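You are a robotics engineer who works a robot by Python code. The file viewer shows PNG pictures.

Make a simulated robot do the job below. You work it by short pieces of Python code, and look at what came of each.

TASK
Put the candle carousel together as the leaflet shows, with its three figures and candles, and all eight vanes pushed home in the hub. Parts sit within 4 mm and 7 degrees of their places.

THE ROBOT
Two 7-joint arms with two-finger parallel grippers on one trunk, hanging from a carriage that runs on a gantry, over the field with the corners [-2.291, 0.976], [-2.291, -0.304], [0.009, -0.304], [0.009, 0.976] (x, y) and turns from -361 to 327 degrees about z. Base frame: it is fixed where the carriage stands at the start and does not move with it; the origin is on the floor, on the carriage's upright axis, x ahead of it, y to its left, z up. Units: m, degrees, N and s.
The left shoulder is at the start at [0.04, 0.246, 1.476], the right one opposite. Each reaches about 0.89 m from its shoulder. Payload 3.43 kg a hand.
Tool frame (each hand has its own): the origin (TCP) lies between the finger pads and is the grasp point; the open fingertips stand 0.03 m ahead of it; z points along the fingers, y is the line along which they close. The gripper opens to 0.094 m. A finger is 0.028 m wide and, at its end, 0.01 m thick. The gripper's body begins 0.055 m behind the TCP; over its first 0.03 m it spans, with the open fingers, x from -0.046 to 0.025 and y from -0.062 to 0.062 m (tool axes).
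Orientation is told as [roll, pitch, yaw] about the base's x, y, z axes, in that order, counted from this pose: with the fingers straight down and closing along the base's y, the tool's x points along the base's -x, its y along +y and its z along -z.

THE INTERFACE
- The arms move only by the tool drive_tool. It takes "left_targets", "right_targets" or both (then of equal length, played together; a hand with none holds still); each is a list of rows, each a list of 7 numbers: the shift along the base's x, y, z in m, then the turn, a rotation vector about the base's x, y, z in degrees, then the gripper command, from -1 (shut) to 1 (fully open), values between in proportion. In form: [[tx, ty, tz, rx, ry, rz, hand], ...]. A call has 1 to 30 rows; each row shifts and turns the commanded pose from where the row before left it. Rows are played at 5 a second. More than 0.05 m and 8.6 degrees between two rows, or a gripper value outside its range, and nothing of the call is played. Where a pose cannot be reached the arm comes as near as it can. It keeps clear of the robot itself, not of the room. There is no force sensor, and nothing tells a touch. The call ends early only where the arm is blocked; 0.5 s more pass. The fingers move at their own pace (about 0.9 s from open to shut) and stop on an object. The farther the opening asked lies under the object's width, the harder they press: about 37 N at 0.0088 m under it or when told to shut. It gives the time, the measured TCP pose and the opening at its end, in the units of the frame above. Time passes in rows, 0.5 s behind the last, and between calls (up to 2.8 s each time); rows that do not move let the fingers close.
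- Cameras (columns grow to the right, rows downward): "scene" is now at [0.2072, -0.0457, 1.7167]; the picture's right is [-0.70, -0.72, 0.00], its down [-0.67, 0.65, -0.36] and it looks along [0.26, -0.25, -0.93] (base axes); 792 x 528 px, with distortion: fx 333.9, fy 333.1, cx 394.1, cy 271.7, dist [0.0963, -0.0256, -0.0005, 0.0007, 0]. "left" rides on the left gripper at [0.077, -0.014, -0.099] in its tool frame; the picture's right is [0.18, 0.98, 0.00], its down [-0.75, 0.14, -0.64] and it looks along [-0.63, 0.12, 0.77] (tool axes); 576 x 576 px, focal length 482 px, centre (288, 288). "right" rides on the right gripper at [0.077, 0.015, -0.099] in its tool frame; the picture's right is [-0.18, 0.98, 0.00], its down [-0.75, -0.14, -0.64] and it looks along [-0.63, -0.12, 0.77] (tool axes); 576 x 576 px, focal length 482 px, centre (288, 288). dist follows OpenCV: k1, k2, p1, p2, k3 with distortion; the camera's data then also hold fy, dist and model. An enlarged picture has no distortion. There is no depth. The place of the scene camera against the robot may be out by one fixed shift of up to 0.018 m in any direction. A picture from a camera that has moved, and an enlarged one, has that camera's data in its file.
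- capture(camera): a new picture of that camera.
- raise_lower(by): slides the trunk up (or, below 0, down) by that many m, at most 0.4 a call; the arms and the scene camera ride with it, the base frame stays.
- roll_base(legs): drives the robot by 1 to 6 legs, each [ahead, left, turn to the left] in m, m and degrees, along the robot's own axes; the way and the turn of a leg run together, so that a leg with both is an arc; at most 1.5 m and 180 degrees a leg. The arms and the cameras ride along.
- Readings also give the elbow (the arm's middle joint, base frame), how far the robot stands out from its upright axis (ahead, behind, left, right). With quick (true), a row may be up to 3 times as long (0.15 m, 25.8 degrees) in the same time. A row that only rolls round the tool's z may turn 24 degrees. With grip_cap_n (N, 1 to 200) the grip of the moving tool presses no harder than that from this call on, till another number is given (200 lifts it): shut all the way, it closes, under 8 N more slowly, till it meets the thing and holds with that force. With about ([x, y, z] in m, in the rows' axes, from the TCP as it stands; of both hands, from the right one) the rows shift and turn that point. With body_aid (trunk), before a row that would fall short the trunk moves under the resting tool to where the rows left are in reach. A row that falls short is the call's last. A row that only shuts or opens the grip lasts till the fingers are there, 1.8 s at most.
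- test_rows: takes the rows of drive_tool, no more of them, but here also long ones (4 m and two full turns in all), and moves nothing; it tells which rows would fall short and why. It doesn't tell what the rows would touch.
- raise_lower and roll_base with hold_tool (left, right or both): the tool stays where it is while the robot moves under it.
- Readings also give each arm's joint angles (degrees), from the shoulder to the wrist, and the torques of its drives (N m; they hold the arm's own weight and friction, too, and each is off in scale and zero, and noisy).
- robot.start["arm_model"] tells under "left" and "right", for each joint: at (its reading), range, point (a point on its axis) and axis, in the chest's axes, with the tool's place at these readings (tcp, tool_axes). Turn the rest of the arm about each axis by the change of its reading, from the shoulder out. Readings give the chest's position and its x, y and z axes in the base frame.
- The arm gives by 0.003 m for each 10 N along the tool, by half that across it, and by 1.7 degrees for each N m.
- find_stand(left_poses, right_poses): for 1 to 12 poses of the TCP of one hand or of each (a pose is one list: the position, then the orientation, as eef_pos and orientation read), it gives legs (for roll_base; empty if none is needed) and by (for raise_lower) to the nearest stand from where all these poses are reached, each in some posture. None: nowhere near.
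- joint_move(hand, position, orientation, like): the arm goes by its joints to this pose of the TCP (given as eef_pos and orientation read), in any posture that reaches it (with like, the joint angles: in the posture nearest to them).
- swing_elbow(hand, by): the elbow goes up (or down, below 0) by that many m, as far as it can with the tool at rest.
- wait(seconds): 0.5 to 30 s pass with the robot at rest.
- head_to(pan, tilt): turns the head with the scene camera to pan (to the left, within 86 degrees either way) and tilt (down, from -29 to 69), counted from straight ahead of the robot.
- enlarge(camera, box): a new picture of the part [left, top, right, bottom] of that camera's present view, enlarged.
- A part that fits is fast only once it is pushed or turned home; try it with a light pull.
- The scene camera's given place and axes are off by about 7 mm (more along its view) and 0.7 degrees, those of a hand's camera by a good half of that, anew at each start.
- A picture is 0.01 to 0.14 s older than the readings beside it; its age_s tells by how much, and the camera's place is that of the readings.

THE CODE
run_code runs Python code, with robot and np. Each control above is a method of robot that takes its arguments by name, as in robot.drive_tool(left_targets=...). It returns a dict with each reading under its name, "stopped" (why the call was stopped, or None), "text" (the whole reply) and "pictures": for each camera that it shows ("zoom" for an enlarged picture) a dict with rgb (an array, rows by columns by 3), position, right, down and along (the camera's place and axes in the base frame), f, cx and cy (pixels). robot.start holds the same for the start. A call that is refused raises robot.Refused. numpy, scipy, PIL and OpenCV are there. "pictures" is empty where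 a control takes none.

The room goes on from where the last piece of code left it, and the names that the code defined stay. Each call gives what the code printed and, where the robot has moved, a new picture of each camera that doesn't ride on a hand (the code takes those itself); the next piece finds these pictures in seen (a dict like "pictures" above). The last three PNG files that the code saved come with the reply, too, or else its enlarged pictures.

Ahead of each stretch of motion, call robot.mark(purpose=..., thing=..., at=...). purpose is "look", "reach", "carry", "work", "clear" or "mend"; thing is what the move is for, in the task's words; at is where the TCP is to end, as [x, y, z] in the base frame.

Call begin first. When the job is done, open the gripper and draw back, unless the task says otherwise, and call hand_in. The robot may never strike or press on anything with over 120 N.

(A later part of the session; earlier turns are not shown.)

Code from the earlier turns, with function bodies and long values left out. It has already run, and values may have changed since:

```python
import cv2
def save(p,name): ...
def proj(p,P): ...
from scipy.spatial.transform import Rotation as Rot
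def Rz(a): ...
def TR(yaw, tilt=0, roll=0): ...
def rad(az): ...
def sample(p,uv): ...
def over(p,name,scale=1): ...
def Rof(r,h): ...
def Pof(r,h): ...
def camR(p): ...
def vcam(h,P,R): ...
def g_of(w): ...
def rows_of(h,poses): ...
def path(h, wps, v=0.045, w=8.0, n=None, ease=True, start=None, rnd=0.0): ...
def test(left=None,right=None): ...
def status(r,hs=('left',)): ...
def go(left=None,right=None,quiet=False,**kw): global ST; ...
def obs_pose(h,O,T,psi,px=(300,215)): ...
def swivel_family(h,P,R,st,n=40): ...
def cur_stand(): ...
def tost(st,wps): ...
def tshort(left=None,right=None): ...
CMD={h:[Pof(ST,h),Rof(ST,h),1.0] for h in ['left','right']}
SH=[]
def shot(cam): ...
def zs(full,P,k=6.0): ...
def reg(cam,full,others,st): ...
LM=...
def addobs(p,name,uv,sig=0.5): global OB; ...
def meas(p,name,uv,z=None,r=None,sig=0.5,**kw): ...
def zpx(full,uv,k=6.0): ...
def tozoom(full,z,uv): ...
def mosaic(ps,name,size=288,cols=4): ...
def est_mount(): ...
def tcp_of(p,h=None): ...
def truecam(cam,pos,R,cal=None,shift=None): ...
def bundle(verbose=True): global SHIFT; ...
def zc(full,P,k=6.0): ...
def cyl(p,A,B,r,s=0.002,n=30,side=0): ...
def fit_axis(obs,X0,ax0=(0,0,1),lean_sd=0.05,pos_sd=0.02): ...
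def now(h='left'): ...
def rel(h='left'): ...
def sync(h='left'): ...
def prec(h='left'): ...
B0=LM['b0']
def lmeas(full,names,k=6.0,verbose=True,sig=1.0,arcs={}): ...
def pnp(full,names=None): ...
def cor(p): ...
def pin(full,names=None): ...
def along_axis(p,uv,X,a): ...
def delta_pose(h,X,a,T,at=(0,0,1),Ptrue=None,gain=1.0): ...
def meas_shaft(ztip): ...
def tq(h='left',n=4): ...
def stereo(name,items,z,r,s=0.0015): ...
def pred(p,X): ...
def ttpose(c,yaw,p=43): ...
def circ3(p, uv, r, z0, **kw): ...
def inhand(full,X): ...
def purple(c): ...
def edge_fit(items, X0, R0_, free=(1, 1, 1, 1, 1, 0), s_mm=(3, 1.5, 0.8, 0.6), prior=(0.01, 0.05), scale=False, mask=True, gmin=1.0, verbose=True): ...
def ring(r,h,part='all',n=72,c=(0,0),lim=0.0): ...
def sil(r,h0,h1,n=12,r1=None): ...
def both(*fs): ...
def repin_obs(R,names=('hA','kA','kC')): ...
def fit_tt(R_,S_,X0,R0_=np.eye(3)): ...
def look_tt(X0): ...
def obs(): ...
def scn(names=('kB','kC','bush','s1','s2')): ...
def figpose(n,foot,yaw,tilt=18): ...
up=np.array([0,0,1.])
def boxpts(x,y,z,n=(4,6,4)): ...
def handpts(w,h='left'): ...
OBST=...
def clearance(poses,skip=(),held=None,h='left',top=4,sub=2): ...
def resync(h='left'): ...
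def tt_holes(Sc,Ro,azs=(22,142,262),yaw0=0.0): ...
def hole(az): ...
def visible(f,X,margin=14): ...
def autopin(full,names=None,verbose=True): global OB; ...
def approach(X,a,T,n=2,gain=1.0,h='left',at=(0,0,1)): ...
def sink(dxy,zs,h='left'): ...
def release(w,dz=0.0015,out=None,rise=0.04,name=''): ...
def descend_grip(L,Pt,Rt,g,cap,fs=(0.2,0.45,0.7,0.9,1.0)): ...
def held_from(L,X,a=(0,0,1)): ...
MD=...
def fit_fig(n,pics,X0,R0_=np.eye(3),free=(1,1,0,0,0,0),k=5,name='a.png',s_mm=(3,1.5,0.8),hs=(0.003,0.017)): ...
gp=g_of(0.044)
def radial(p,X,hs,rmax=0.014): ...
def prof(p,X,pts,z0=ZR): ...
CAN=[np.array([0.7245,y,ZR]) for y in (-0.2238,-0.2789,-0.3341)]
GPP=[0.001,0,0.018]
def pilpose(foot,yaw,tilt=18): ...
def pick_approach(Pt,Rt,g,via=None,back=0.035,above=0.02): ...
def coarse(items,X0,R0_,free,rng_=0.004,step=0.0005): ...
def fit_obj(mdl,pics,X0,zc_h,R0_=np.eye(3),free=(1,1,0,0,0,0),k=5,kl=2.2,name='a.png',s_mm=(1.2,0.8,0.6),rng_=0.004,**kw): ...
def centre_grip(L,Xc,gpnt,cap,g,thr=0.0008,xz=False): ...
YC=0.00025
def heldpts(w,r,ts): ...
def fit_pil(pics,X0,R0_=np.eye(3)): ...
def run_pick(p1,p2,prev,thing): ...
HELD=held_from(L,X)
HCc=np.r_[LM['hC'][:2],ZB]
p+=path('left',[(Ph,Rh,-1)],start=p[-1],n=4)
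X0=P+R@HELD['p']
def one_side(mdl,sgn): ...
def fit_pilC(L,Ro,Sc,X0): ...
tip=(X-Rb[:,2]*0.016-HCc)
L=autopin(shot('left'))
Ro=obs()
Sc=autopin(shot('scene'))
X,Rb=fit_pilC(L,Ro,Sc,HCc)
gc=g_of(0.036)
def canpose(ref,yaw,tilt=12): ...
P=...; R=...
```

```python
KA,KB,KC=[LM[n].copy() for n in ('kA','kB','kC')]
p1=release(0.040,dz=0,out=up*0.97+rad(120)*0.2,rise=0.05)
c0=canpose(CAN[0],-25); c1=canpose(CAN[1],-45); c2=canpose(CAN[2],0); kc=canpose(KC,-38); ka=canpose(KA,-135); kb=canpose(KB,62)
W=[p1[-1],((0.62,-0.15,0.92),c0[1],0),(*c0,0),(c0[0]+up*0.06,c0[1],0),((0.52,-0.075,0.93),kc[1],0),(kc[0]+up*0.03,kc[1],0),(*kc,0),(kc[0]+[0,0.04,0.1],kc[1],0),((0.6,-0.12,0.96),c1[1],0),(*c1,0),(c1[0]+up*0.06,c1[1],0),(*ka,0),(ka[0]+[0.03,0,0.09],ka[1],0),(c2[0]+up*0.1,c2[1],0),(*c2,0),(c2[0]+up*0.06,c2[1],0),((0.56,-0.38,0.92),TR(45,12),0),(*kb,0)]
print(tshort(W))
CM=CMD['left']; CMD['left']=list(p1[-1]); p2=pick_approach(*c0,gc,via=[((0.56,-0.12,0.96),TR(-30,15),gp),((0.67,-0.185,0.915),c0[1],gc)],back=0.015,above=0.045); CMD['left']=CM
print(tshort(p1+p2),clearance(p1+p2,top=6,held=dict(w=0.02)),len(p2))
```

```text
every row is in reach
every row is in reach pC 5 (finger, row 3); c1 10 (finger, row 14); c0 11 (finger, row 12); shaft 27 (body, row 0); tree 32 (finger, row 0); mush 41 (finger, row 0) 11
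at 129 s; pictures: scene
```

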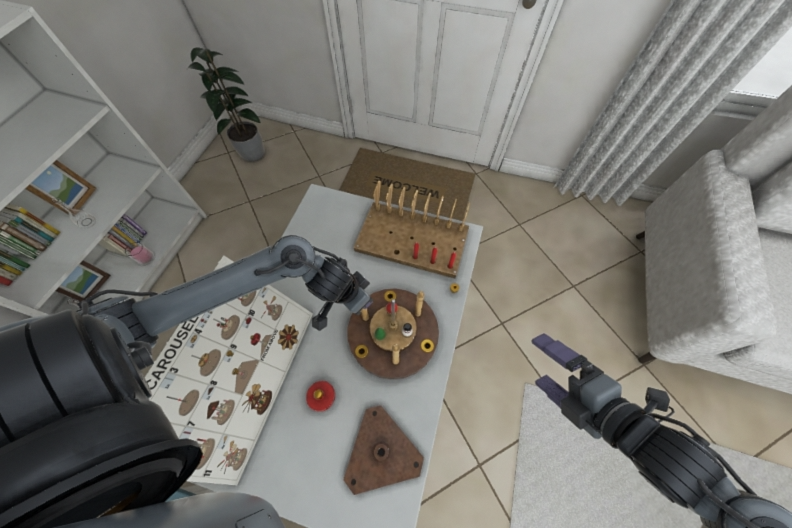

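```python
p1=release(0.040,dz=0,out=up*0.97+rad(150)*0.2,rise=0.055)
CM=CMD['left']; CMD['left']=list(p1[-1]); p2=pick_approach(*c0,gc,via=[((0.56,-0.125,0.965),TR(-30,15),gp),((0.67,-0.185,0.915),c0[1],gc)],back=0.015,above=0.045); CMD['left']=CM
print(tshort(p1+p2),clearance(p1+p2,top=6,held=dict(w=0.02)),len(p2))
run_pick(p1,p2,'pillar','candle'); L=shot('left')
MD['can']=lambda lo: both(sil(0.0069,lo,0.069,24),sil(0.0066,0.0725,0.079,4,r1=0.0035))
X,_=fit_obj(both(MD['can'](0.004),ring(0.0081,0,'near',n=30)),[L],CAN[0],0.04,kl=1.8); e=inhand(L,X+up*0.058); print('in hand',e*1000)
Ro=obs(); Sc=autopin(shot('scene')); save(zc(Sc,B0+up*0.06),'b.png')
```

```text
every row is in reach pC 8 (finger, row 0); c1 10 (finger, row 14); c0 11 (finger, row 12); shaft 27 (body, row 0); tree 32 (finger, row 0); mush 41 (finger, row 0) 11
left pos [ 0.7217 -0.2265  0.8375] ori [-0.3, -12.1, -24.9] open 0.0357 err mm [-0.3 -3.9  1.7] rot err [-0.31  0.03  0.04] q [39.7, 30.1, -32.7, 36.8, -49.2, -36.5, 62.7] elbow [0.4282, -0.069, 1.1929] chest z 1.4101 t 133.5
fit [ 0.7235 -0.2237  0.76  ] axis [0. 0. 1.] scale 1.0000 n [67] mad 0.043 sd [0.07 0.03]
in hand [ 1.8366  3.6806 18.0062]
scene pin ['kA', 'kB', 'kC', 'bush', 's1', 's2', 's4'] [0.03 0.4  0.35] [-0.036  0.014 -0.008] res 0.24
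at 133 s; pictures: scene, a.png, b.png
```

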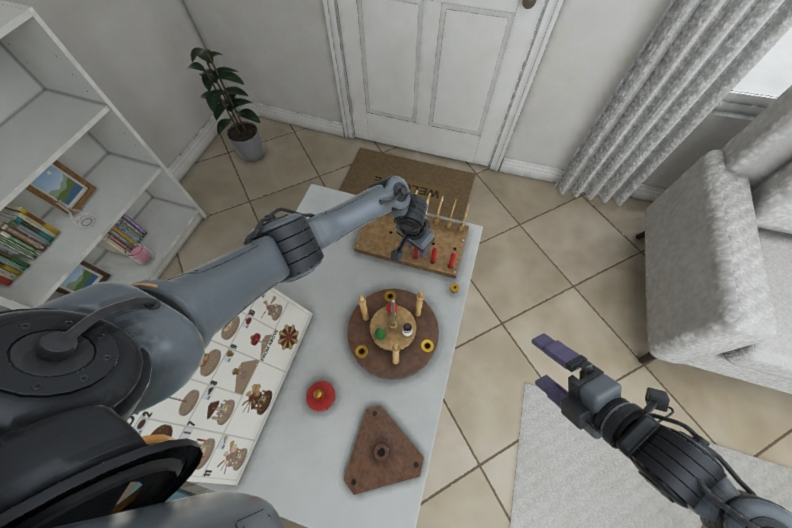

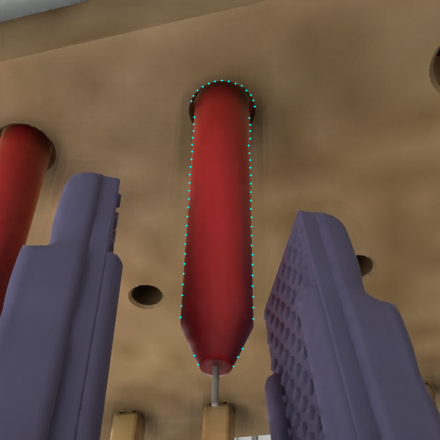

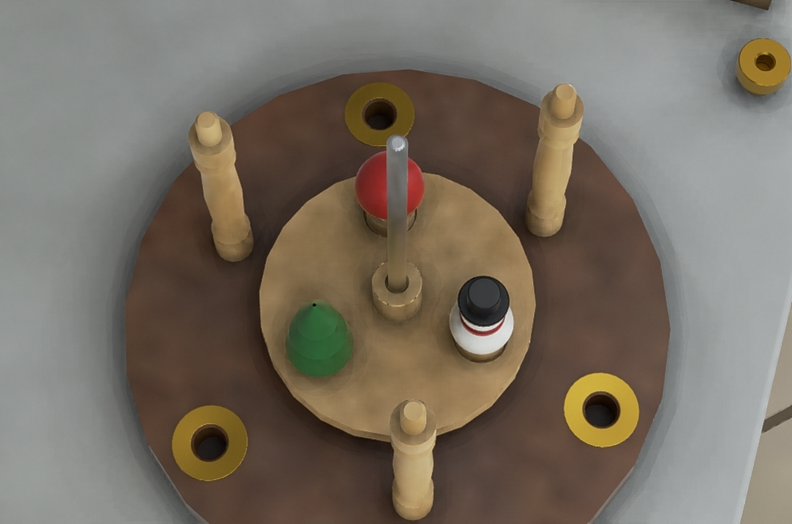

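```python
centre_grip(L,X+up*0.058,GPP,12,gc)
HELD=held_from(L,X); HELD['p']=HELD['p']+[0,YC-e[1],0]; resync(); Pg,Rg=CMD['left'][0].copy(),CMD['left'][1]; del OBST['c0']
hp=heldpts(0.014,0.007,np.arange(-0.010,0.04,0.008))
Rh=TR(-38,12); Ph=KC+up*0.027-Rh@HELD['p']
robot.mark(purpose='carry',thing='candle',at=[float(x) for x in Ph-up*0.027])
p=path('left',[(Pg+up*0.028,Rg,-1)],n=3,ease=False)
p+=path('left',[(Pg+[-0.025,0.025,0.05],Rg,-1),((0.60,-0.095,0.91),TR(-32,12),-1),((0.51,-0.06,0.915),Rh,-1),((0.41,-0.085,0.91),Rh,-1),(Ph+rad(130)*0.025+up*0.018,Rh,-1)],v=0.04,ease=False,start=p[-1])
p+=path('left',[(Ph,Rh,-1)],start=p[-1],n=3)
print(clearance(p,held=hp,top=7,skip=('rack','table')),tshort(p),len(p))
```

```text
left pos [ 0.7223 -0.222   0.8369] ori [-0.3, -12.1, -24.9] open 0.0133 err mm [-1.1 -2.5  1.1] rot err [-0.31  0.03  0.04] q [39.7, 30.4, -32.6, 36.6, -49.3, -36.2, 62.4] elbow [0.4273, -0.0691, 1.192] chest z 1.4101 t 135.7
base 10 (held, row 17); c1 21 (finger, row 0); tree 28 (finger, row 17); tt 33 (held, row 17); pC 41 (finger, row 10); pB 44 (body, row 17); shaft 66 (box, row 17) every row is in reach 18
at 136 s; pictures: scene
```

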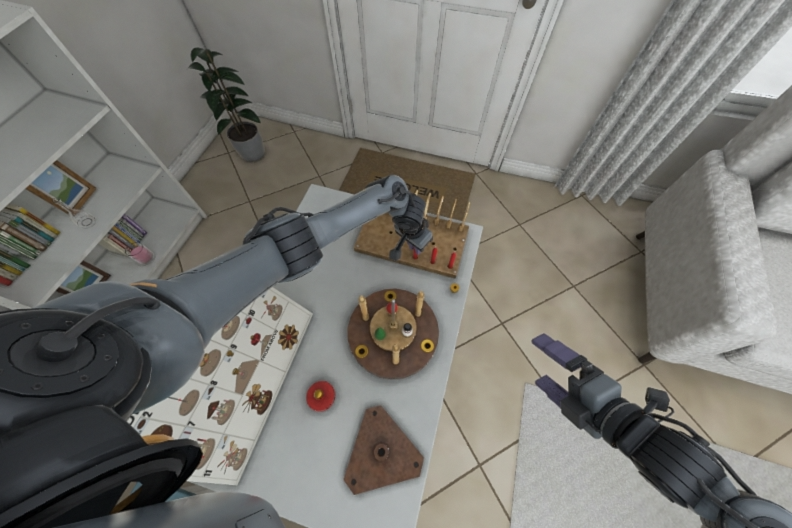

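```python
LMS=['kA','kB','kC','bush','s1','s2','s3','s4']
go(p); L=autopin(shot('left')); Ro=obs(); Sc=autopin(shot('scene'))
P,R=tcp_of(L); X0=P+R@HELD['p']; print((X0-KC)*1000)
mosaic([zc(L,X0+up*0.01,1.8),zc(Ro,X0+up*0.01,5),zc(Sc,X0)],'a.png',500)
```

```text
left pos [ 0.3956 -0.1667  0.8675] ori [0.2, -11.8, -38.0] open 0.0133 err mm [-2.4 -1.3 -1.6] rot err [0.28 0.04 0.04] q [-19.2, 50.1, -19.4, 116.3, -49.1, -52.7, 84.7] elbow [0.2618, 0.1529, 1.186] chest z 1.41 t 139.8
left pin ['kC'] [ 0.12 -1.09  0.26] [-0.034 -0.01  -0.014] res 0.02
scene pin ['kA', 'kB', 'bush', 's1', 's2', 's3', 's4'] [ 0.01  0.35 -0.08] [-0.034 -0.    -0.005] res 0.36
[-2.4092  1.9712 25.9549]
at 140 s; pictures: scene, a.png
```

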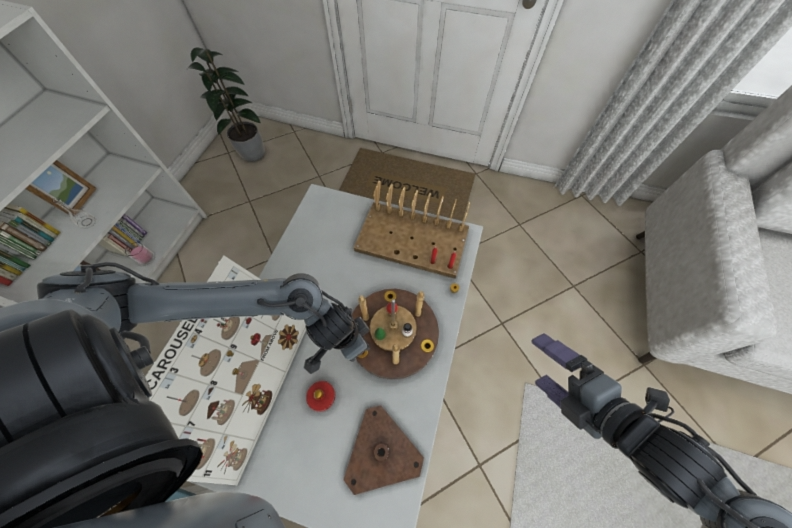

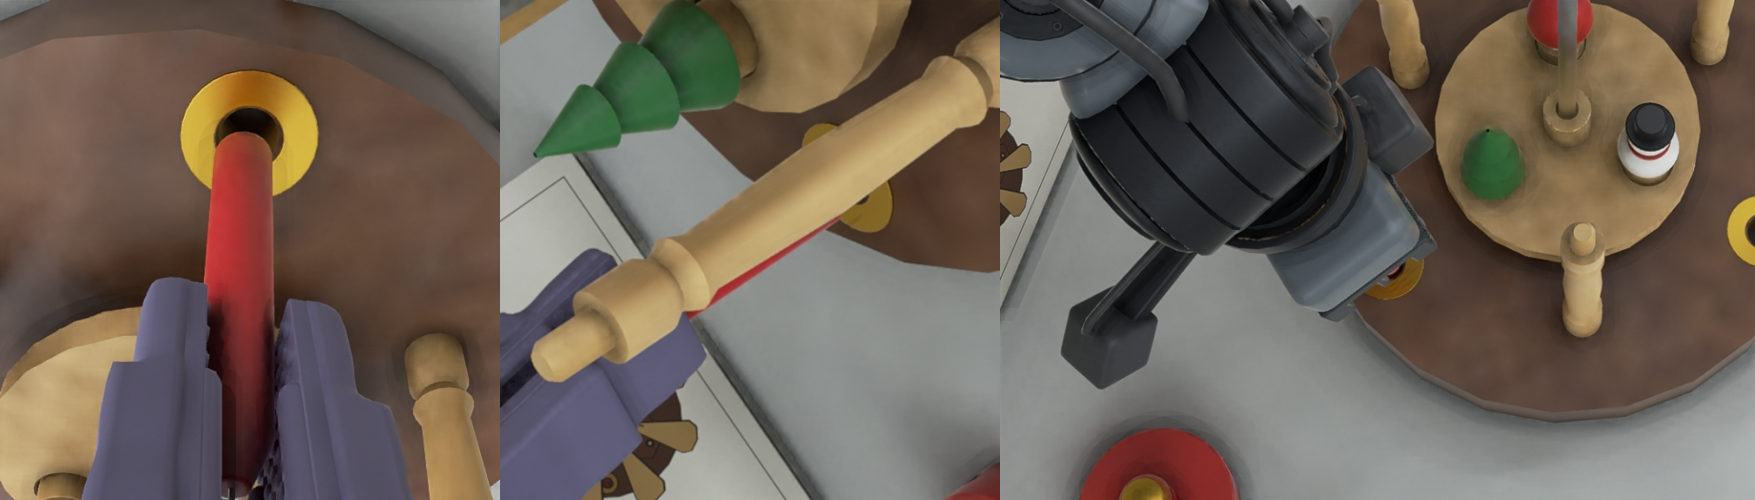

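```python
def tcp_pin(L):
    P,R=tcp_of(L); s=SH[L['_shot']]
    if 'fix' not in s: return P,R
    c,_=truecam(L['_cam'],s['pos'],s['R']); dR=cv2.Rodrigues(s['fix'][3:])[0]; return c+s['fix'][:3]+dR@(P-c),dR@R
P,R=tcp_pin(L); X0=P+R@HELD['p']; a0=R@HELD['a']; print((X0-KC)*1000,a0)
def Rfrom(a): return Rot.align_vectors([np.array(a,float)],[[0,0,1]])[0].as_matrix()
items=[(zc(L,X0+up*0.01,1.8),sil(0.0069,-0.012,0.04,24)),(zc(Ro,X0+up*0.02,6),one_side(sil(0.0069,0.0,0.04,24),-1))]
X,Rb=edge_fit(items,X0,Rfrom(a0),free=(1,1,0,1,1,0),s_mm=(1.5,1,0.7),prior=(0.002,0.01),gmin=2); print((X-KC)*1000)
z=items[0][0]; best=[]
for hb in np.arange(-0.024,-0.010,0.0005):
    Pb,Tb=ring(0.0062,hb,'near',n=40,lim=0.6)(X,Rb,z); uv=proj(z,X+Pb@Rb.T); c=sample(z,uv); best.append((round(hb*1000,1),int((c[:,0]-c[:,1]).mean())))
print(best); mosaic([i[0] for i in items],'a.png',576)
```

```text
[-2.2762  0.7723 26.2523] [-0.0031 -0.0087  1.    ]
fit [ 0.3978 -0.1664  0.7923] axis [0.0021 0.001  1.    ] scale 1.0000 n [44, 22] mad 0.032 sd [0.07 0.05 2.78 3.74]
[-2.0503 -0.376  26.2523]
[(np.float64(-24.0), 7), (np.float64(-23.5), 7), (np.float64(-23.0), 7), (np.float64(-22.5), 7), (np.float64(-22.0), 7), (np.float64(-21.5), 7), (np.float64(-21.0), 7), (np.float64(-20.5), 8), (np.float64(-20.0), 8), (np.float64(-19.5), 8), (np.float64(-19.0), 8), (np.float64(-18.5), 8), (np.float64(-18.0), 9), (np.float64(-17.5), 11), (np.float64(-17.0), 15), (np.float64(-16.5), 25), (np.float64(-16.0), 39), (np.float64(-15.5), 52), (np.float64(-15.0), 61), (np.float64(-14.5), 66), (np.float64(-14.0), 68), (np.float64(-13.5), 70), (np.float64(-13.0), 72), (np.float64(-12.5), 73), (np.float64(-12.0), 74), (np.float64(-11.5), 75), (np.float64(-11.0), 76), (np.float64(-10.5), 77)]
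at 140 s; pictures: a.png
```

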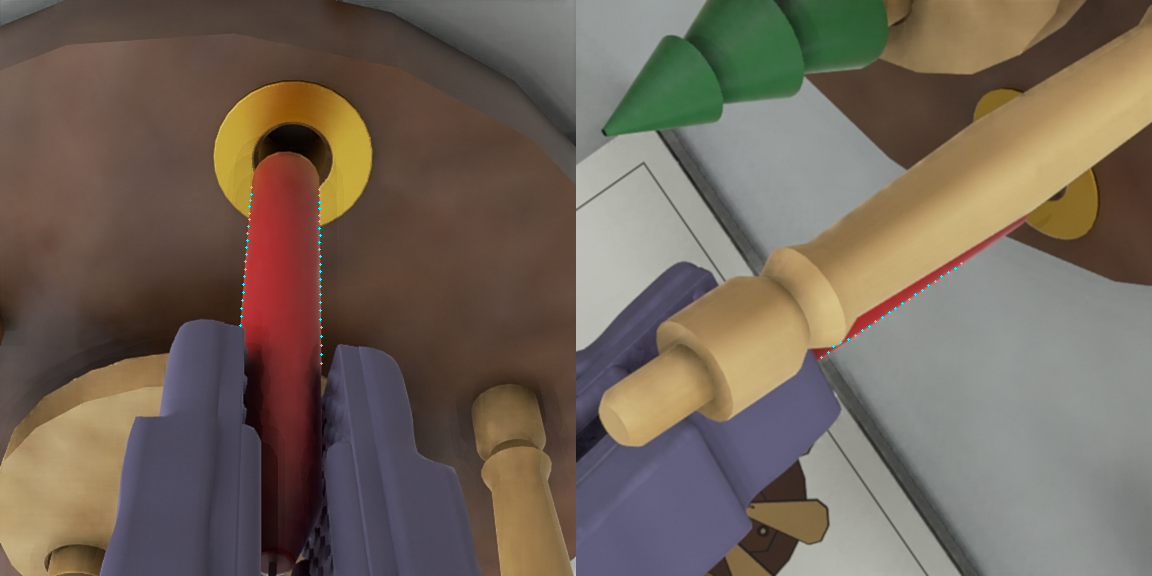

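```python
MD['canfull']=both(sil(0.0069,-0.012,0.04,24),ring(0.0062,-0.016,'near',n=40,lim=0.5))
go(approach(X,Rb[:,2],KC+up*0.0185)); L=autopin(shot('left')); Ro=obs()
X0=KC+up*0.0185
items=[(zc(L,X0+up*0.01,1.8),MD['canfull']),(zc(Ro,X0+up*0.02,6),one_side(sil(0.0069,0.0,0.04,24),-1))]
X,Rb=edge_fit(items,X0,np.eye(3),free=(1,1,1,1,1,0),s_mm=(1.5,1,0.7),prior=(0.002,0.01),gmin=2); tip=X-Rb[:,2]*0.016-KC; print(tip*1000); mosaic([i[0] for i in items],'a.png',576)
```

```text
left pos [ 0.3989 -0.1659  0.8602] ori [0.2, -11.8, -38.0] open 0.0133 err mm [-1.  -0.8 -1.1] rot err [0.22 0.16 0.04] q [-18.9, 49.7, -20.0, 114.9, -47.4, -52.2, 82.9] elbow [0.2602, 0.1517, 1.1867] chest z 1.41 t 140.4
left pin ['kB', 'kC'] [-0.58 -0.65 -0.27] [-0.036  0.018  0.064] res 0.09
fit [ 0.3995 -0.1657  0.7892] axis [ 0.0388 -0.018   0.9991] scale 1.0000 n [55, 22] mad 0.050 sd [0.06 0.06 0.26 3.19 4.02]
[-0.9407  0.6818  7.1018]
at 140 s; pictures: scene, a.png
```

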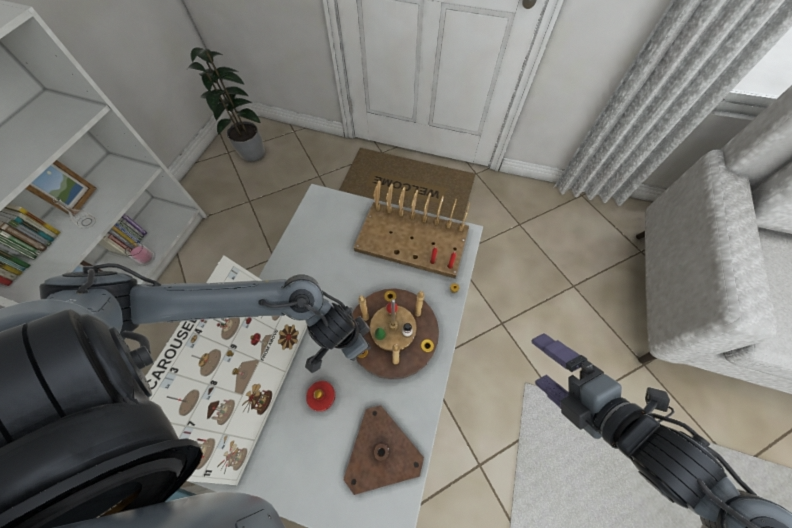

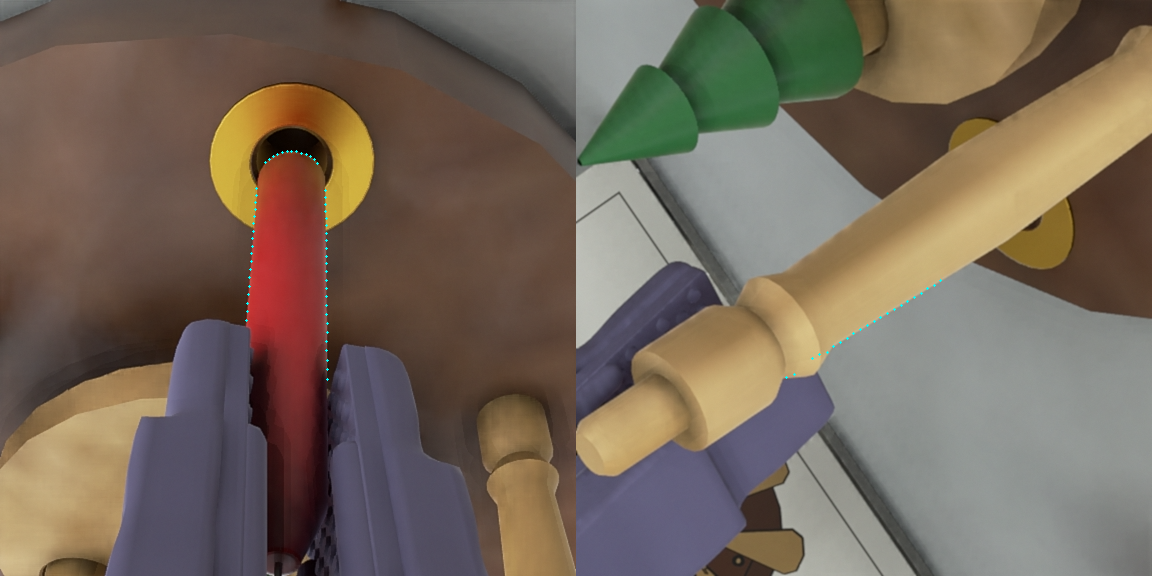

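```python
P,R=tcp_pin(L); print('by hand',(P+R@HELD['p']-KC)*1000)
X0=KC+up*0.0187
X,Rb=edge_fit([(zc(L,X0+up*0.01,1.8),MD['canfull'])],X0,np.eye(3),free=(1,1,0,0,0,0),s_mm=(2,1,0.7),gmin=2); tip=X-up*0.016-KC; print(tip*1000)
```

```text
by hand [ 0.9787  0.7196 19.1018]
fit [ 0.4011 -0.1665  0.7848] axis [0. 0. 1.] scale 1.0000 n [57] mad 0.047 sd [0.06 0.04]
[ 1.2942 -0.4583  2.7   ]
at 140 s; pictures: 918_zoom.png
```

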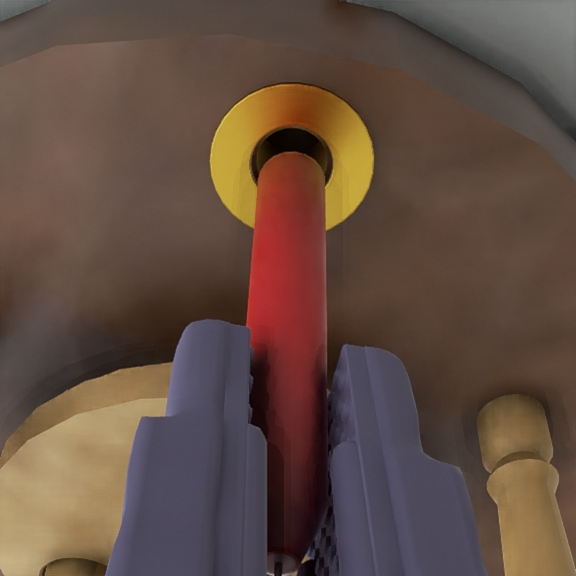

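```python
go(sink(-tip[:2]*0.9,(0.001,0.005,0.01,0.015,0.019,0.021))); tq(n=2)
L=autopin(shot('left')); P,R=tcp_pin(L); print('by hand',(P+R@HELD['p']-KC)*1000)
X,Rb=fit_obj(both(sil(0.0069,0.005,0.04,24),ring(0.003,0.081,'all',n=20)),[L],KC,0.04,kl=1.7,free=(0,0,1,0,0,0),rng_=0.004); print((X-KC)*1000)
```

```text
left pos [ 0.3985 -0.1654  0.841 ] ori [-0.2, -11.9, -38.0] open 0.0134 err mm [-0.2 -0.8  0.7] rot err [-0.15  0.32 -0.04] q [-18.8, 48.8, -22.1, 111.5, -41.9, -51.0, 77.8] elbow [0.2555, 0.149, 1.1793] chest z 1.4101 t 141.9
[0.3989, -0.1659, 0.8602] [2.35, 10.69, 6.37, 6.9, 0.5, 0.08, -0.12]
[0.3985, -0.1654, 0.841] [2.42, 10.5, 6.04, 3.86, 0.45, -0.34, -0.11]
left pin ['kC'] [-0.32 -0.45 -0.05] [-0.013  0.011 -0.011] res 0.02
by hand [ 0.5162  1.4479 -1.949 ]
fit [ 0.3998 -0.1661  0.7641] axis [0. 0. 1.] scale 1.0000 n [51] mad 0.374 sd [0.11]
[ 0.     0.    -1.973]
at 142 s; pictures: scene, a.png
```

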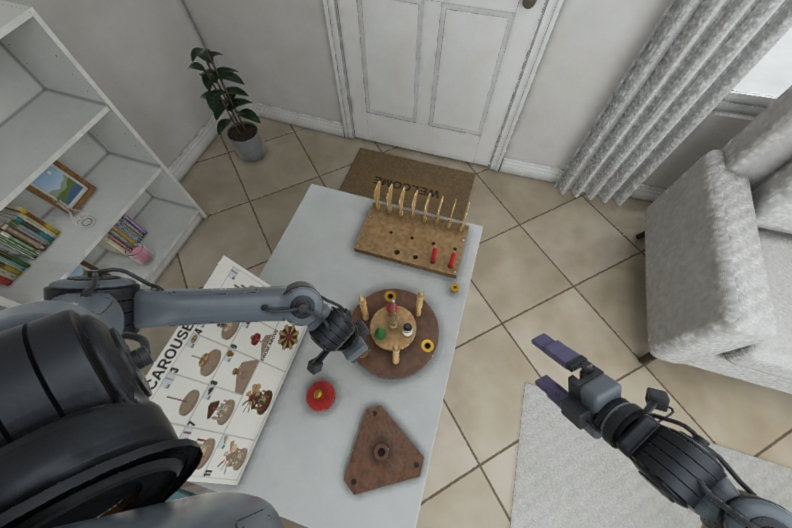

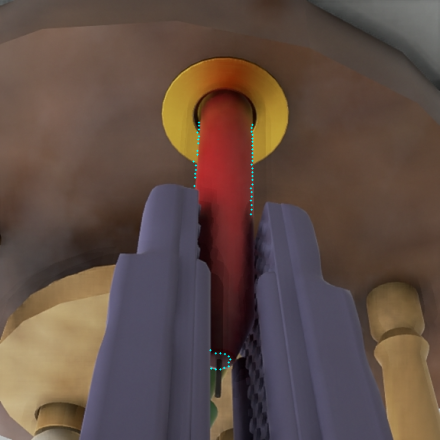

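```python
OBST['cC']=(*KC[:2],0.007,0.853)
p1=release(0.036,dz=0,out=up*0.97+rad(142)*0.2,rise=0.055)
CMD['left'][0]=CMD['left'][0]  # running target is within a millimetre of the readings
c1=canpose(CAN[1],-55)
CM=CMD['left']; CMD['left']=list(p1[-1]); p2=pick_approach(*c1,gc,via=[((0.42,-0.095,0.945),TR(-38,12),gc),((0.56,-0.10,0.955),TR(-45,12),gc),((0.675,-0.215,0.915),c1[1],gc)],back=0.015,above=0.045); CMD['left']=CM
print(tshort(p1+p2),clearance(p1+p2,top=6,held=dict(w=0.02)),len(p2))
run_pick(p1,p2,'candle','candle'); L=shot('left')
X,_=fit_obj(both(MD['can'](0.004),ring(0.0081,0,'near',n=30)),[L],CAN[1],0.04,kl=1.8); e=inhand(L,X+up*0.058); print('in hand',e*1000)
Ro=obs(); Sc=autopin(shot('scene')); save(zc(Sc,B0+up*0.06),'b.png')
```

```text
every row is in reach cC 11 (finger, row 2); c1 11 (finger, row 17); pC 13 (finger, row 7); c2 21 (finger, row 19); tt 30 (finger, row 0); tree 30 (finger, row 0) 16
left pos [ 0.7224 -0.2759  0.8346] ori [0.3, -11.8, -55.0] open 0.0366 err mm [-0.5  0.7 -1.2] rot err [ 0.33 -0.13  0.06] q [52.3, 19.9, -35.5, 11.1, -47.1, -28.0, 24.1] elbow [0.4508, -0.1413, 1.2287] chest z 1.41 t 147.3
fit [ 0.7249 -0.2777  0.76  ] axis [0. 0. 1.] scale 1.0000 n [70] mad 0.052 sd [0.06 0.06]
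in hand [-0.8377  0.3597 16.1929]
scene pin ['kA', 'kB', 'kC', 'bush', 's1', 's4'] [-0.17  0.01  0.33] [-0.009  0.006  0.004] res 0.35
at 147 s; pictures: scene, a.png, b.png
```

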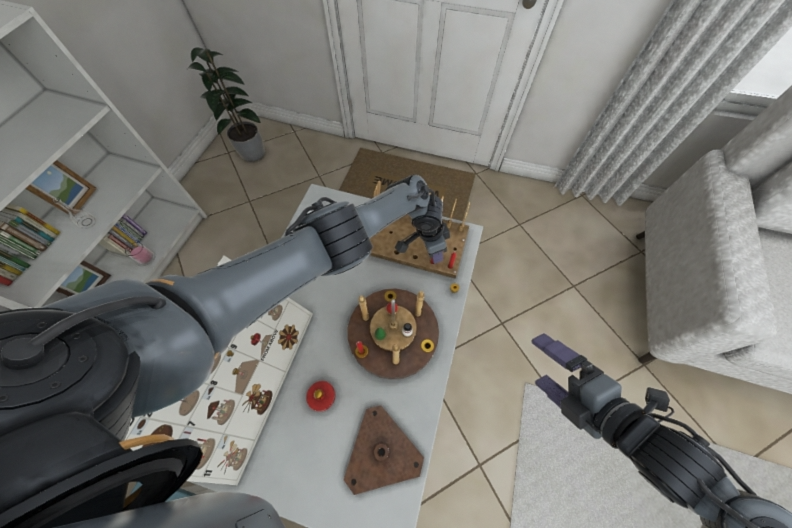

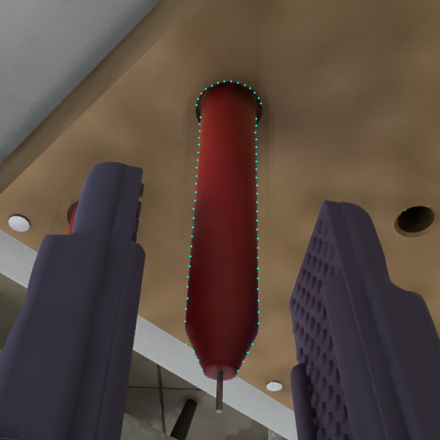

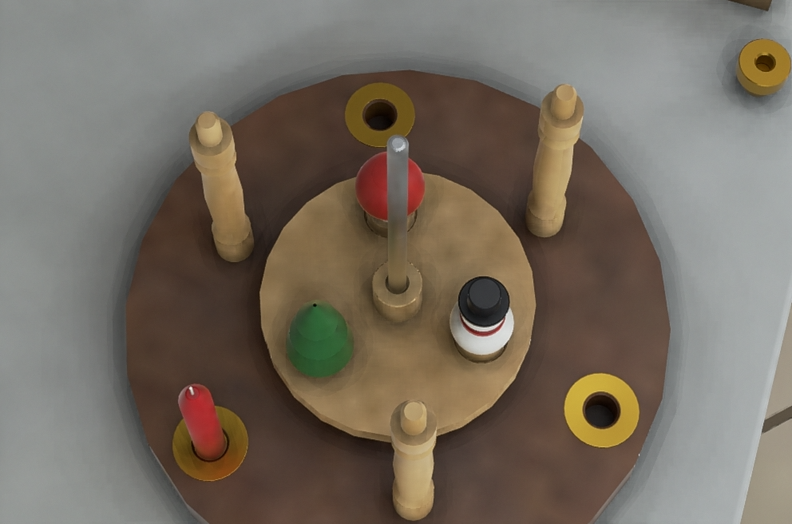

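```python
centre_grip(L,X+up*0.058,GPP,12,gc)
HELD=held_from(L,X); HELD['p']=HELD['p']+[0,YC-e[1],0]; resync(); Pg,Rg=CMD['left'][0].copy(),CMD['left'][1]; del OBST['c1']
hp=heldpts(0.014,0.007,np.arange(-0.010,0.04,0.008))
Rh=TR(-140,12); Ph=KA+up*0.024-Rh@HELD['p']
robot.mark(purpose='carry',thing='candle',at=[float(x) for x in Ph-up*0.025])
p=path('left',[(Pg+up*0.028,Rg,-1)],n=3,ease=False)
p+=path('left',[(Pg+[-0.025,0.03,0.05],TR(-70,12),-1),(Ph+rad(10)*0.035+up*0.018,TR(-130,12),-1)],v=0.04,ease=False,start=p[-1])
p+=path('left',[(Ph,Rh,-1)],start=p[-1],n=3)
cl=clearance(p,held=hp,top=7,skip=('rack','table','base')); ts=tshort(p); print(cl,ts,len(p))
def safe(cl,ts,mm=12): assert ts.startswith('every') and float(cl.split(' ')[1])>=mm,(cl,ts)
safe(cl,ts)
go(p); L=autopin(shot('left')); Ro=obs(); Sc=autopin(shot('scene'))
P,R=tcp_pin(L); X0=P+R@HELD['p']; print((X0-KA)*1000,R@HELD['a'])
z=zc(L,X0+up*0.01,1.8); X,Rb=edge_fit([(z,MD['canfull'])],X0,Rfrom(R@HELD['a']),free=(1,1,0,0,0,0),s_mm=(2,1,0.7),gmin=2); print((X-KA)*1000)
mosaic([z,zc(Ro,X0+up*0.01,5),zc(Sc,X0)],'a.png',500)
```

```text
left pos [ 0.7227 -0.2764  0.8347] ori [0.3, -11.9, -55.0] open 0.0133 err mm [-0.2  0.2 -1.1] rot err [ 0.25 -0.18  0.06] q [52.3, 19.9, -35.5, 11.2, -47.1, -27.9, 24.0] elbow [0.4508, -0.1413, 1.2287] chest z 1.41 t 149.4
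c2 25 (finger, row 0); mush 27 (finger, row 15); pC 29 (body, row 15); tt 33 (held, row 15); pA 51 (box, row 15); v5_0 62 (body, row 0); shaft 65 (box, row 15) every row is in reach 16
left pos [ 0.5754 -0.1864  0.8651] ori [-0.1, -11.8, -140.0] open 0.0133 err mm [-2.4  1.3  1.4] rot err [ 0.2  -0.09 -0.02] q [40.8, 50.6, -62.9, 69.8, -68.3, -10.3, -10.0] elbow [0.4364, 0.0347, 1.2417] chest z 1.4106 t 153.1
left pin ['kA'] [-0.09 -0.2   0.12] [-0.01   0.005  0.001] res 0.01
scene pin ['kA', 'kB', 'kC', 'bush', 's1', 's2', 's4'] [-0.03  0.4   0.12] [-0.029  0.006 -0.012] res 0.33
[-0.5879  1.2521 24.6616] [ 0.0021 -0.0032  1.    ]
fit [ 0.576  -0.1872  0.7907] axis [ 0.0021 -0.0032  1.    ] scale 1.0000 n [55] mad 0.044 sd [0.05 0.05]
[ 1.505   3.1359 24.6616]
at 153 s; pictures: scene, a.png
```

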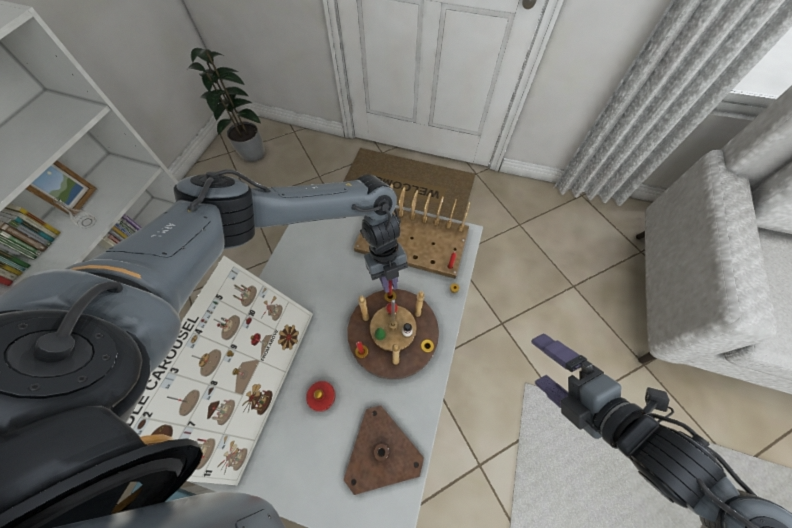

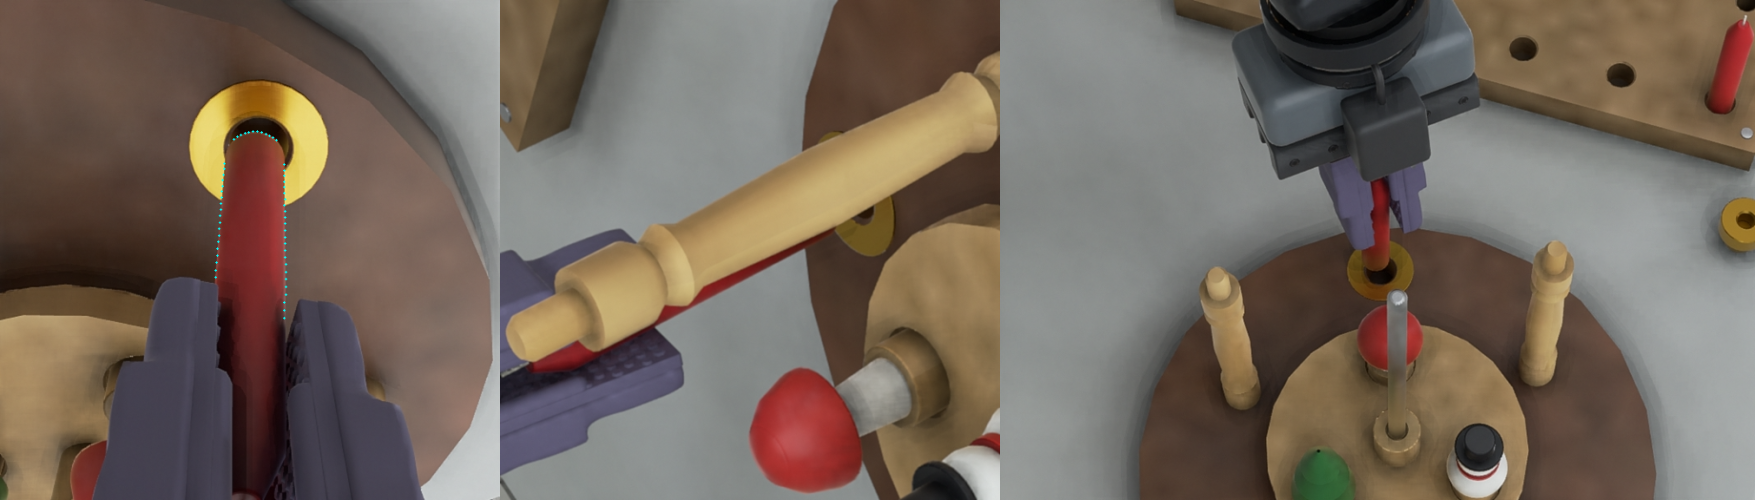

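```python
def fit_can3(L,Ro,Sc,X0,side=None,R0_=np.eye(3),rng_=0.004):
    items=[(zc(L,X0+up*0.01,1.8),MD['canfull'])]
    if Sc is not None: items.append((zc(Sc,X0),both(sil(0.0069,-0.012,0.02,14),ring(0.0062,-0.016,'near',n=40,lim=0.3))))
    if side is not None: items.append((zc(Ro,X0+up*0.015,5),one_side(sil(0.0069,0.0,0.04,24),side) if side else MD['canfull']))
    if rng_: X0=coarse(items,X0,R0_,(1,1,1),rng_)
    X,Rb=edge_fit(items,X0,R0_,free=(1,1,1,1,1,0),s_mm=(1.2,0.8,0.6),prior=(0.003,0.01),gmin=2); mosaic([i[0] for i in items],'a.png',480); return X,Rb
X,Rb=fit_can3(L,Ro,Sc,(X+X0)/2,-1); print((X-KA)*1000,'tip',(X-Rb[:,2]*0.016-KA)*1000)
```

```text
fit [ 0.5754 -0.1878  0.7898] axis [-0.0173 -0.0173  0.9997] scale 1.0000 n [55, 34, 24] mad 0.059 sd [0.04 0.04 0.1  3.04 1.83]
[ 0.9843  2.5382 23.7301] tip [1.2604 2.8154 7.7349]
at 153 s; pictures: a.png
```

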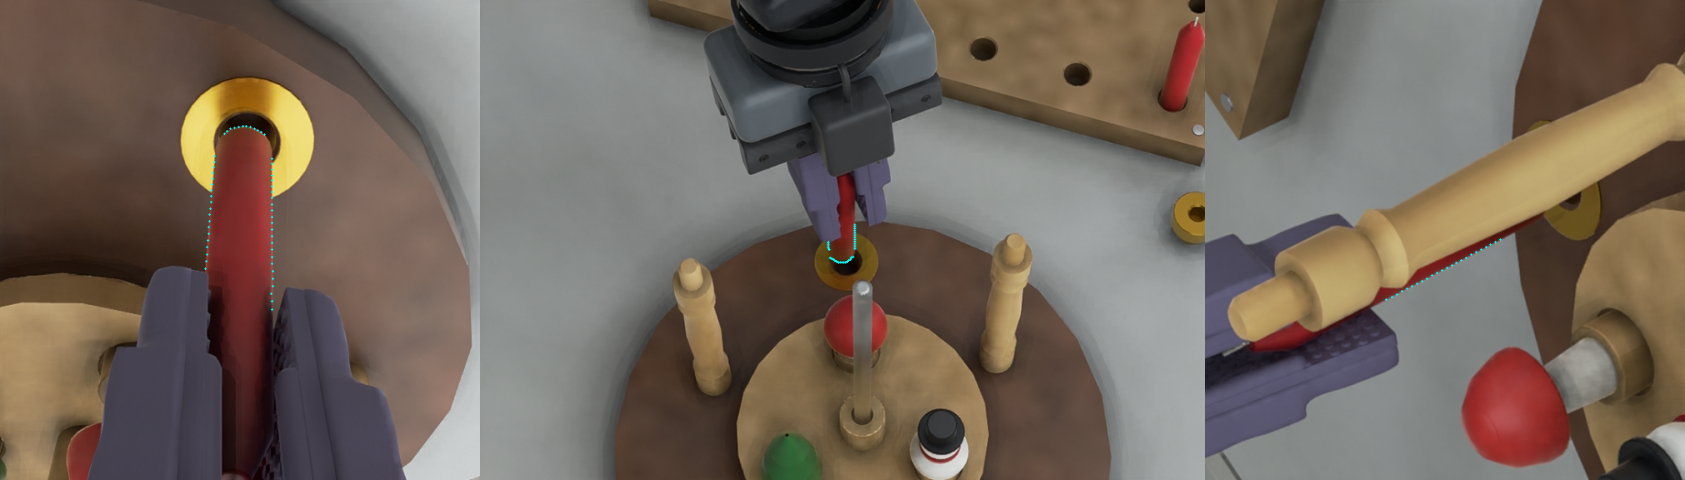

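```python
go(approach(X,Rb[:,2],KA+up*0.0185)); L=autopin(shot('left')); Ro=obs(); Sc=autopin(shot('scene'))
X,Rb=fit_can3(L,Ro,Sc,KA+up*0.0185,-1,rng_=0.002); tip=X-Rb[:,2]*0.016-KA; print('tip',tip*1000)
```

```text
left pos [ 0.5771 -0.1887  0.8589] ori [0.2, -13.3, -140.0] open 0.0133 err mm [-1.   0.2  0.5] rot err [ 0.01 -0.12  0.04] q [40.9, 49.7, -62.9, 67.3, -68.0, -8.5, -11.7] elbow [0.4389, 0.0244, 1.2381] chest z 1.4106 t 153.7
left pin ['kA'] [ 1.1  -0.42 -0.12] [-0.012 -0.031  0.019] res 0.03
scene pin ['kA', 'kB', 'kC', 'bush', 's1', 's2', 's4'] [-0.01  0.43  0.31] [-0.04   0.011 -0.006] res 0.37
fit [ 0.5759 -0.1909  0.7853] axis [-0.0061 -0.0065  1.    ] scale 1.0000 n [55, 36, 24] mad 0.064 sd [0.04 0.04 0.1  2.88 2.03]
tip [ 1.5252 -0.4595  3.2164]
at 154 s; pictures: scene, a.png
```

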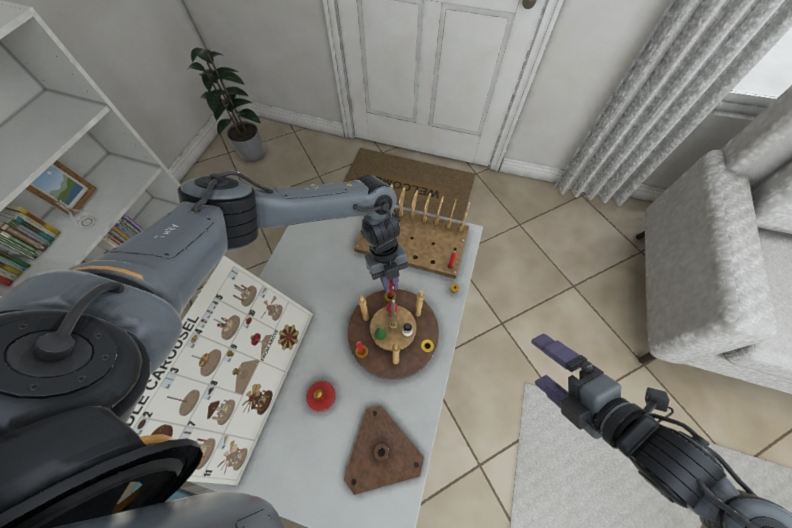

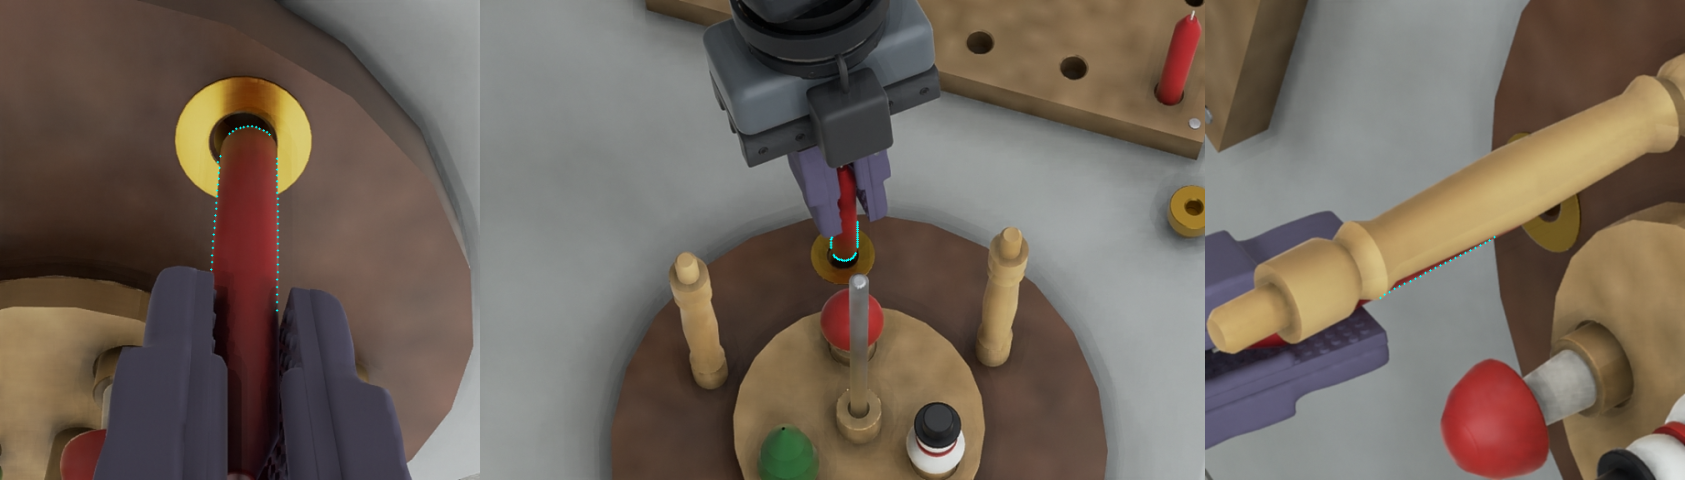

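```python
go(sink(-tip[:2]*0.9,(0.001,0.005,0.01,0.015,0.019,0.021))); tq(n=2)
L=autopin(shot('left')); P,R=tcp_pin(L); print('by hand',(P+R@HELD['p']-KA)*1000); save(zc(L,KA+up*0.04,1.7),'a.png')
OBST['cA']=(*KA[:2],0.007,0.853)
p1=release(0.036,dz=0,out=up*0.97+rad(40)*0.2,rise=0.055)
c2=canpose(CAN[2],-10)
CM=CMD['left']; CMD['left']=list(p1[-1]); p2=pick_approach(*c2,gc,via=[((0.655,-0.215,0.94),TR(-100,12),gc),((0.70,-0.30,0.91),TR(-25,12),gc)],back=0.015,above=0.045); CMD['left']=CM
print(tshort(p1+p2),clearance(p1+p2,top=6,held=dict(w=0.02)),len(p2))
```

```text
left pos [ 0.5775 -0.1889  0.8372] ori [-0.1, -13.4, -140.2] open 0.0133 err mm [ 0.8 -0.4 -0.2] rot err [ 0.17  0.15 -0.22] q [40.5, 47.3, -64.0, 62.6, -66.0, -7.9, -14.4] elbow [0.4341, 0.0181, 1.2315] chest z 1.4107 t 155.2
[0.5771, -0.1887, 0.8589] [13.67, 9.93, 8.63, 2.88, 0.05, 0.22, -0.03]
[0.5775, -0.1889, 0.8372] [14.18, 10.4, 7.71, 2.02, 0.35, -0.04, -0.11]
left pin ['kA'] [ 0.29 -0.03 -0.11] [ 0.001 -0.011  0.005] res 0.01
by hand [-0.9488 -1.4247 -1.0097]
every row is in reach cA 11 (finger, row 2); c2 11 (finger, row 22); tt 24 (finger, row 0); mush 25 (finger, row 0); pC 27 (body, row 0); base 39 (finger, row 0) 21
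at 155 s; pictures: scene, a.png
```

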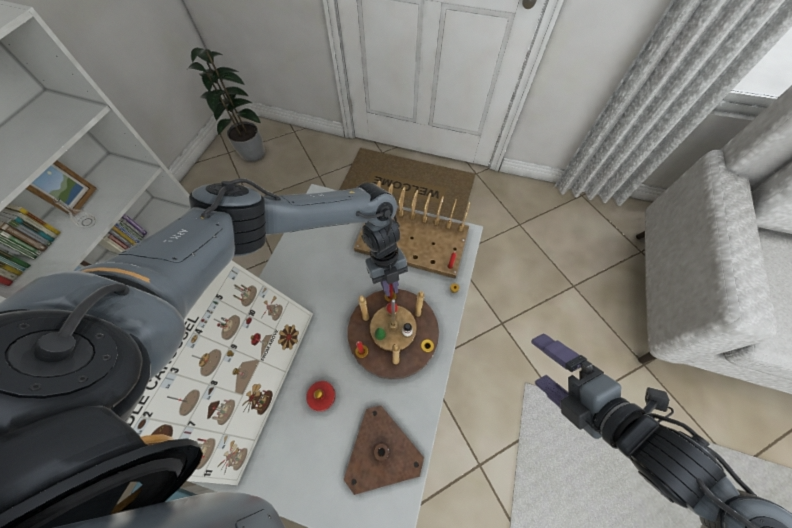

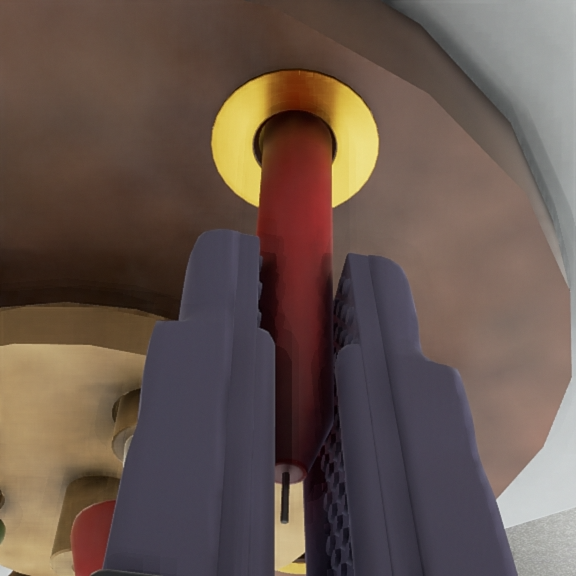

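```python
run_pick(p1,p2,'candle','candle'); L=shot('left')
X,_=fit_obj(both(MD['can'](0.004),ring(0.0081,0,'near',n=30)),[L],CAN[2],0.04,kl=1.8); e=inhand(L,X+up*0.058); print('in hand',e*1000)
Ro=obs(); Sc=autopin(shot('scene')); save(zc(Sc,B0+up*0.06),'b.png')
assert abs(e[1])<0.005 and abs(e[0])<0.005
centre_grip(L,X+up*0.058,GPP,12,gc)
HELD=held_from(L,X); HELD['p']=HELD['p']+[0,YC-e[1],0]; resync(); Pg,Rg=CMD['left'][0].copy(),CMD['left'][1]; del OBST['c2']
hp=heldpts(0.014,0.007,np.arange(-0.010,0.04,0.008))
Rh=TR(62,12); Ph=KB+up*0.024-Rh@HELD['p']
p=path('left',[(Pg+up*0.028,Rg,-1)],n=3,ease=False)
p+=path('left',[(Pg+[-0.03,-0.01,0.055],TR(0,12),-1),((0.58,-0.385,0.90),TR(40,12),-1),(Ph+rad(300)*0.035+up*0.018,TR(58,12),-1)],v=0.04,ease=False,start=p[-1])
p+=path('left',[(Ph,Rh,-1)],start=p[-1],n=3)
cl=clearance(p,held=hp,top=7,skip=('rack','table','base')); ts=tshort(p); print(cl,ts,len(p))
```

```text
left pos [ 0.7234 -0.3341  0.8351] ori [0.0, -11.9, -9.9] open 0.0363 err mm [ 1.6 -0.5 -0.7] rot err [0.02 0.1  0.1 ] q [54.0, 10.9, -30.6, 7.8, -31.5, -40.3, 60.1] elbow [0.4357, -0.193, 1.235] chest z 1.41 t 161.7
fit [ 0.7251 -0.3316  0.76  ] axis [0. 0. 1.] scale 1.0000 n [71] mad 0.059 sd [0.09 0.03]
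in hand [ 1.675   1.7869 17.5069]
scene pin ['kA', 'kB', 'kC', 'bush', 's1'] [-0.43  0.17  0.69] [-0.017 -0.002 -0.02 ] res 0.11
left pos [ 0.7224 -0.3337  0.8365] ori [0.1, -12.0, -9.9] open 0.0132 err mm [ 0.4 -1.6  0.7] rot err [ 0.1  -0.02  0.12] q [53.3, 11.3, -29.8, 9.2, -31.4, -41.1, 59.8] elbow [0.4328, -0.194, 1.2306] chest z 1.4097 t 164.1
snow 25 (finger, row 14); pB 27 (body, row 14); tt 33 (held, row 14); bush 36 (held, row 5); pA 49 (cam, row 0); shaft 62 (box, row 14); boss 72 (finger, row 14) every row is in reach 15
at 164 s; pictures: scene, a.png, b.png
```

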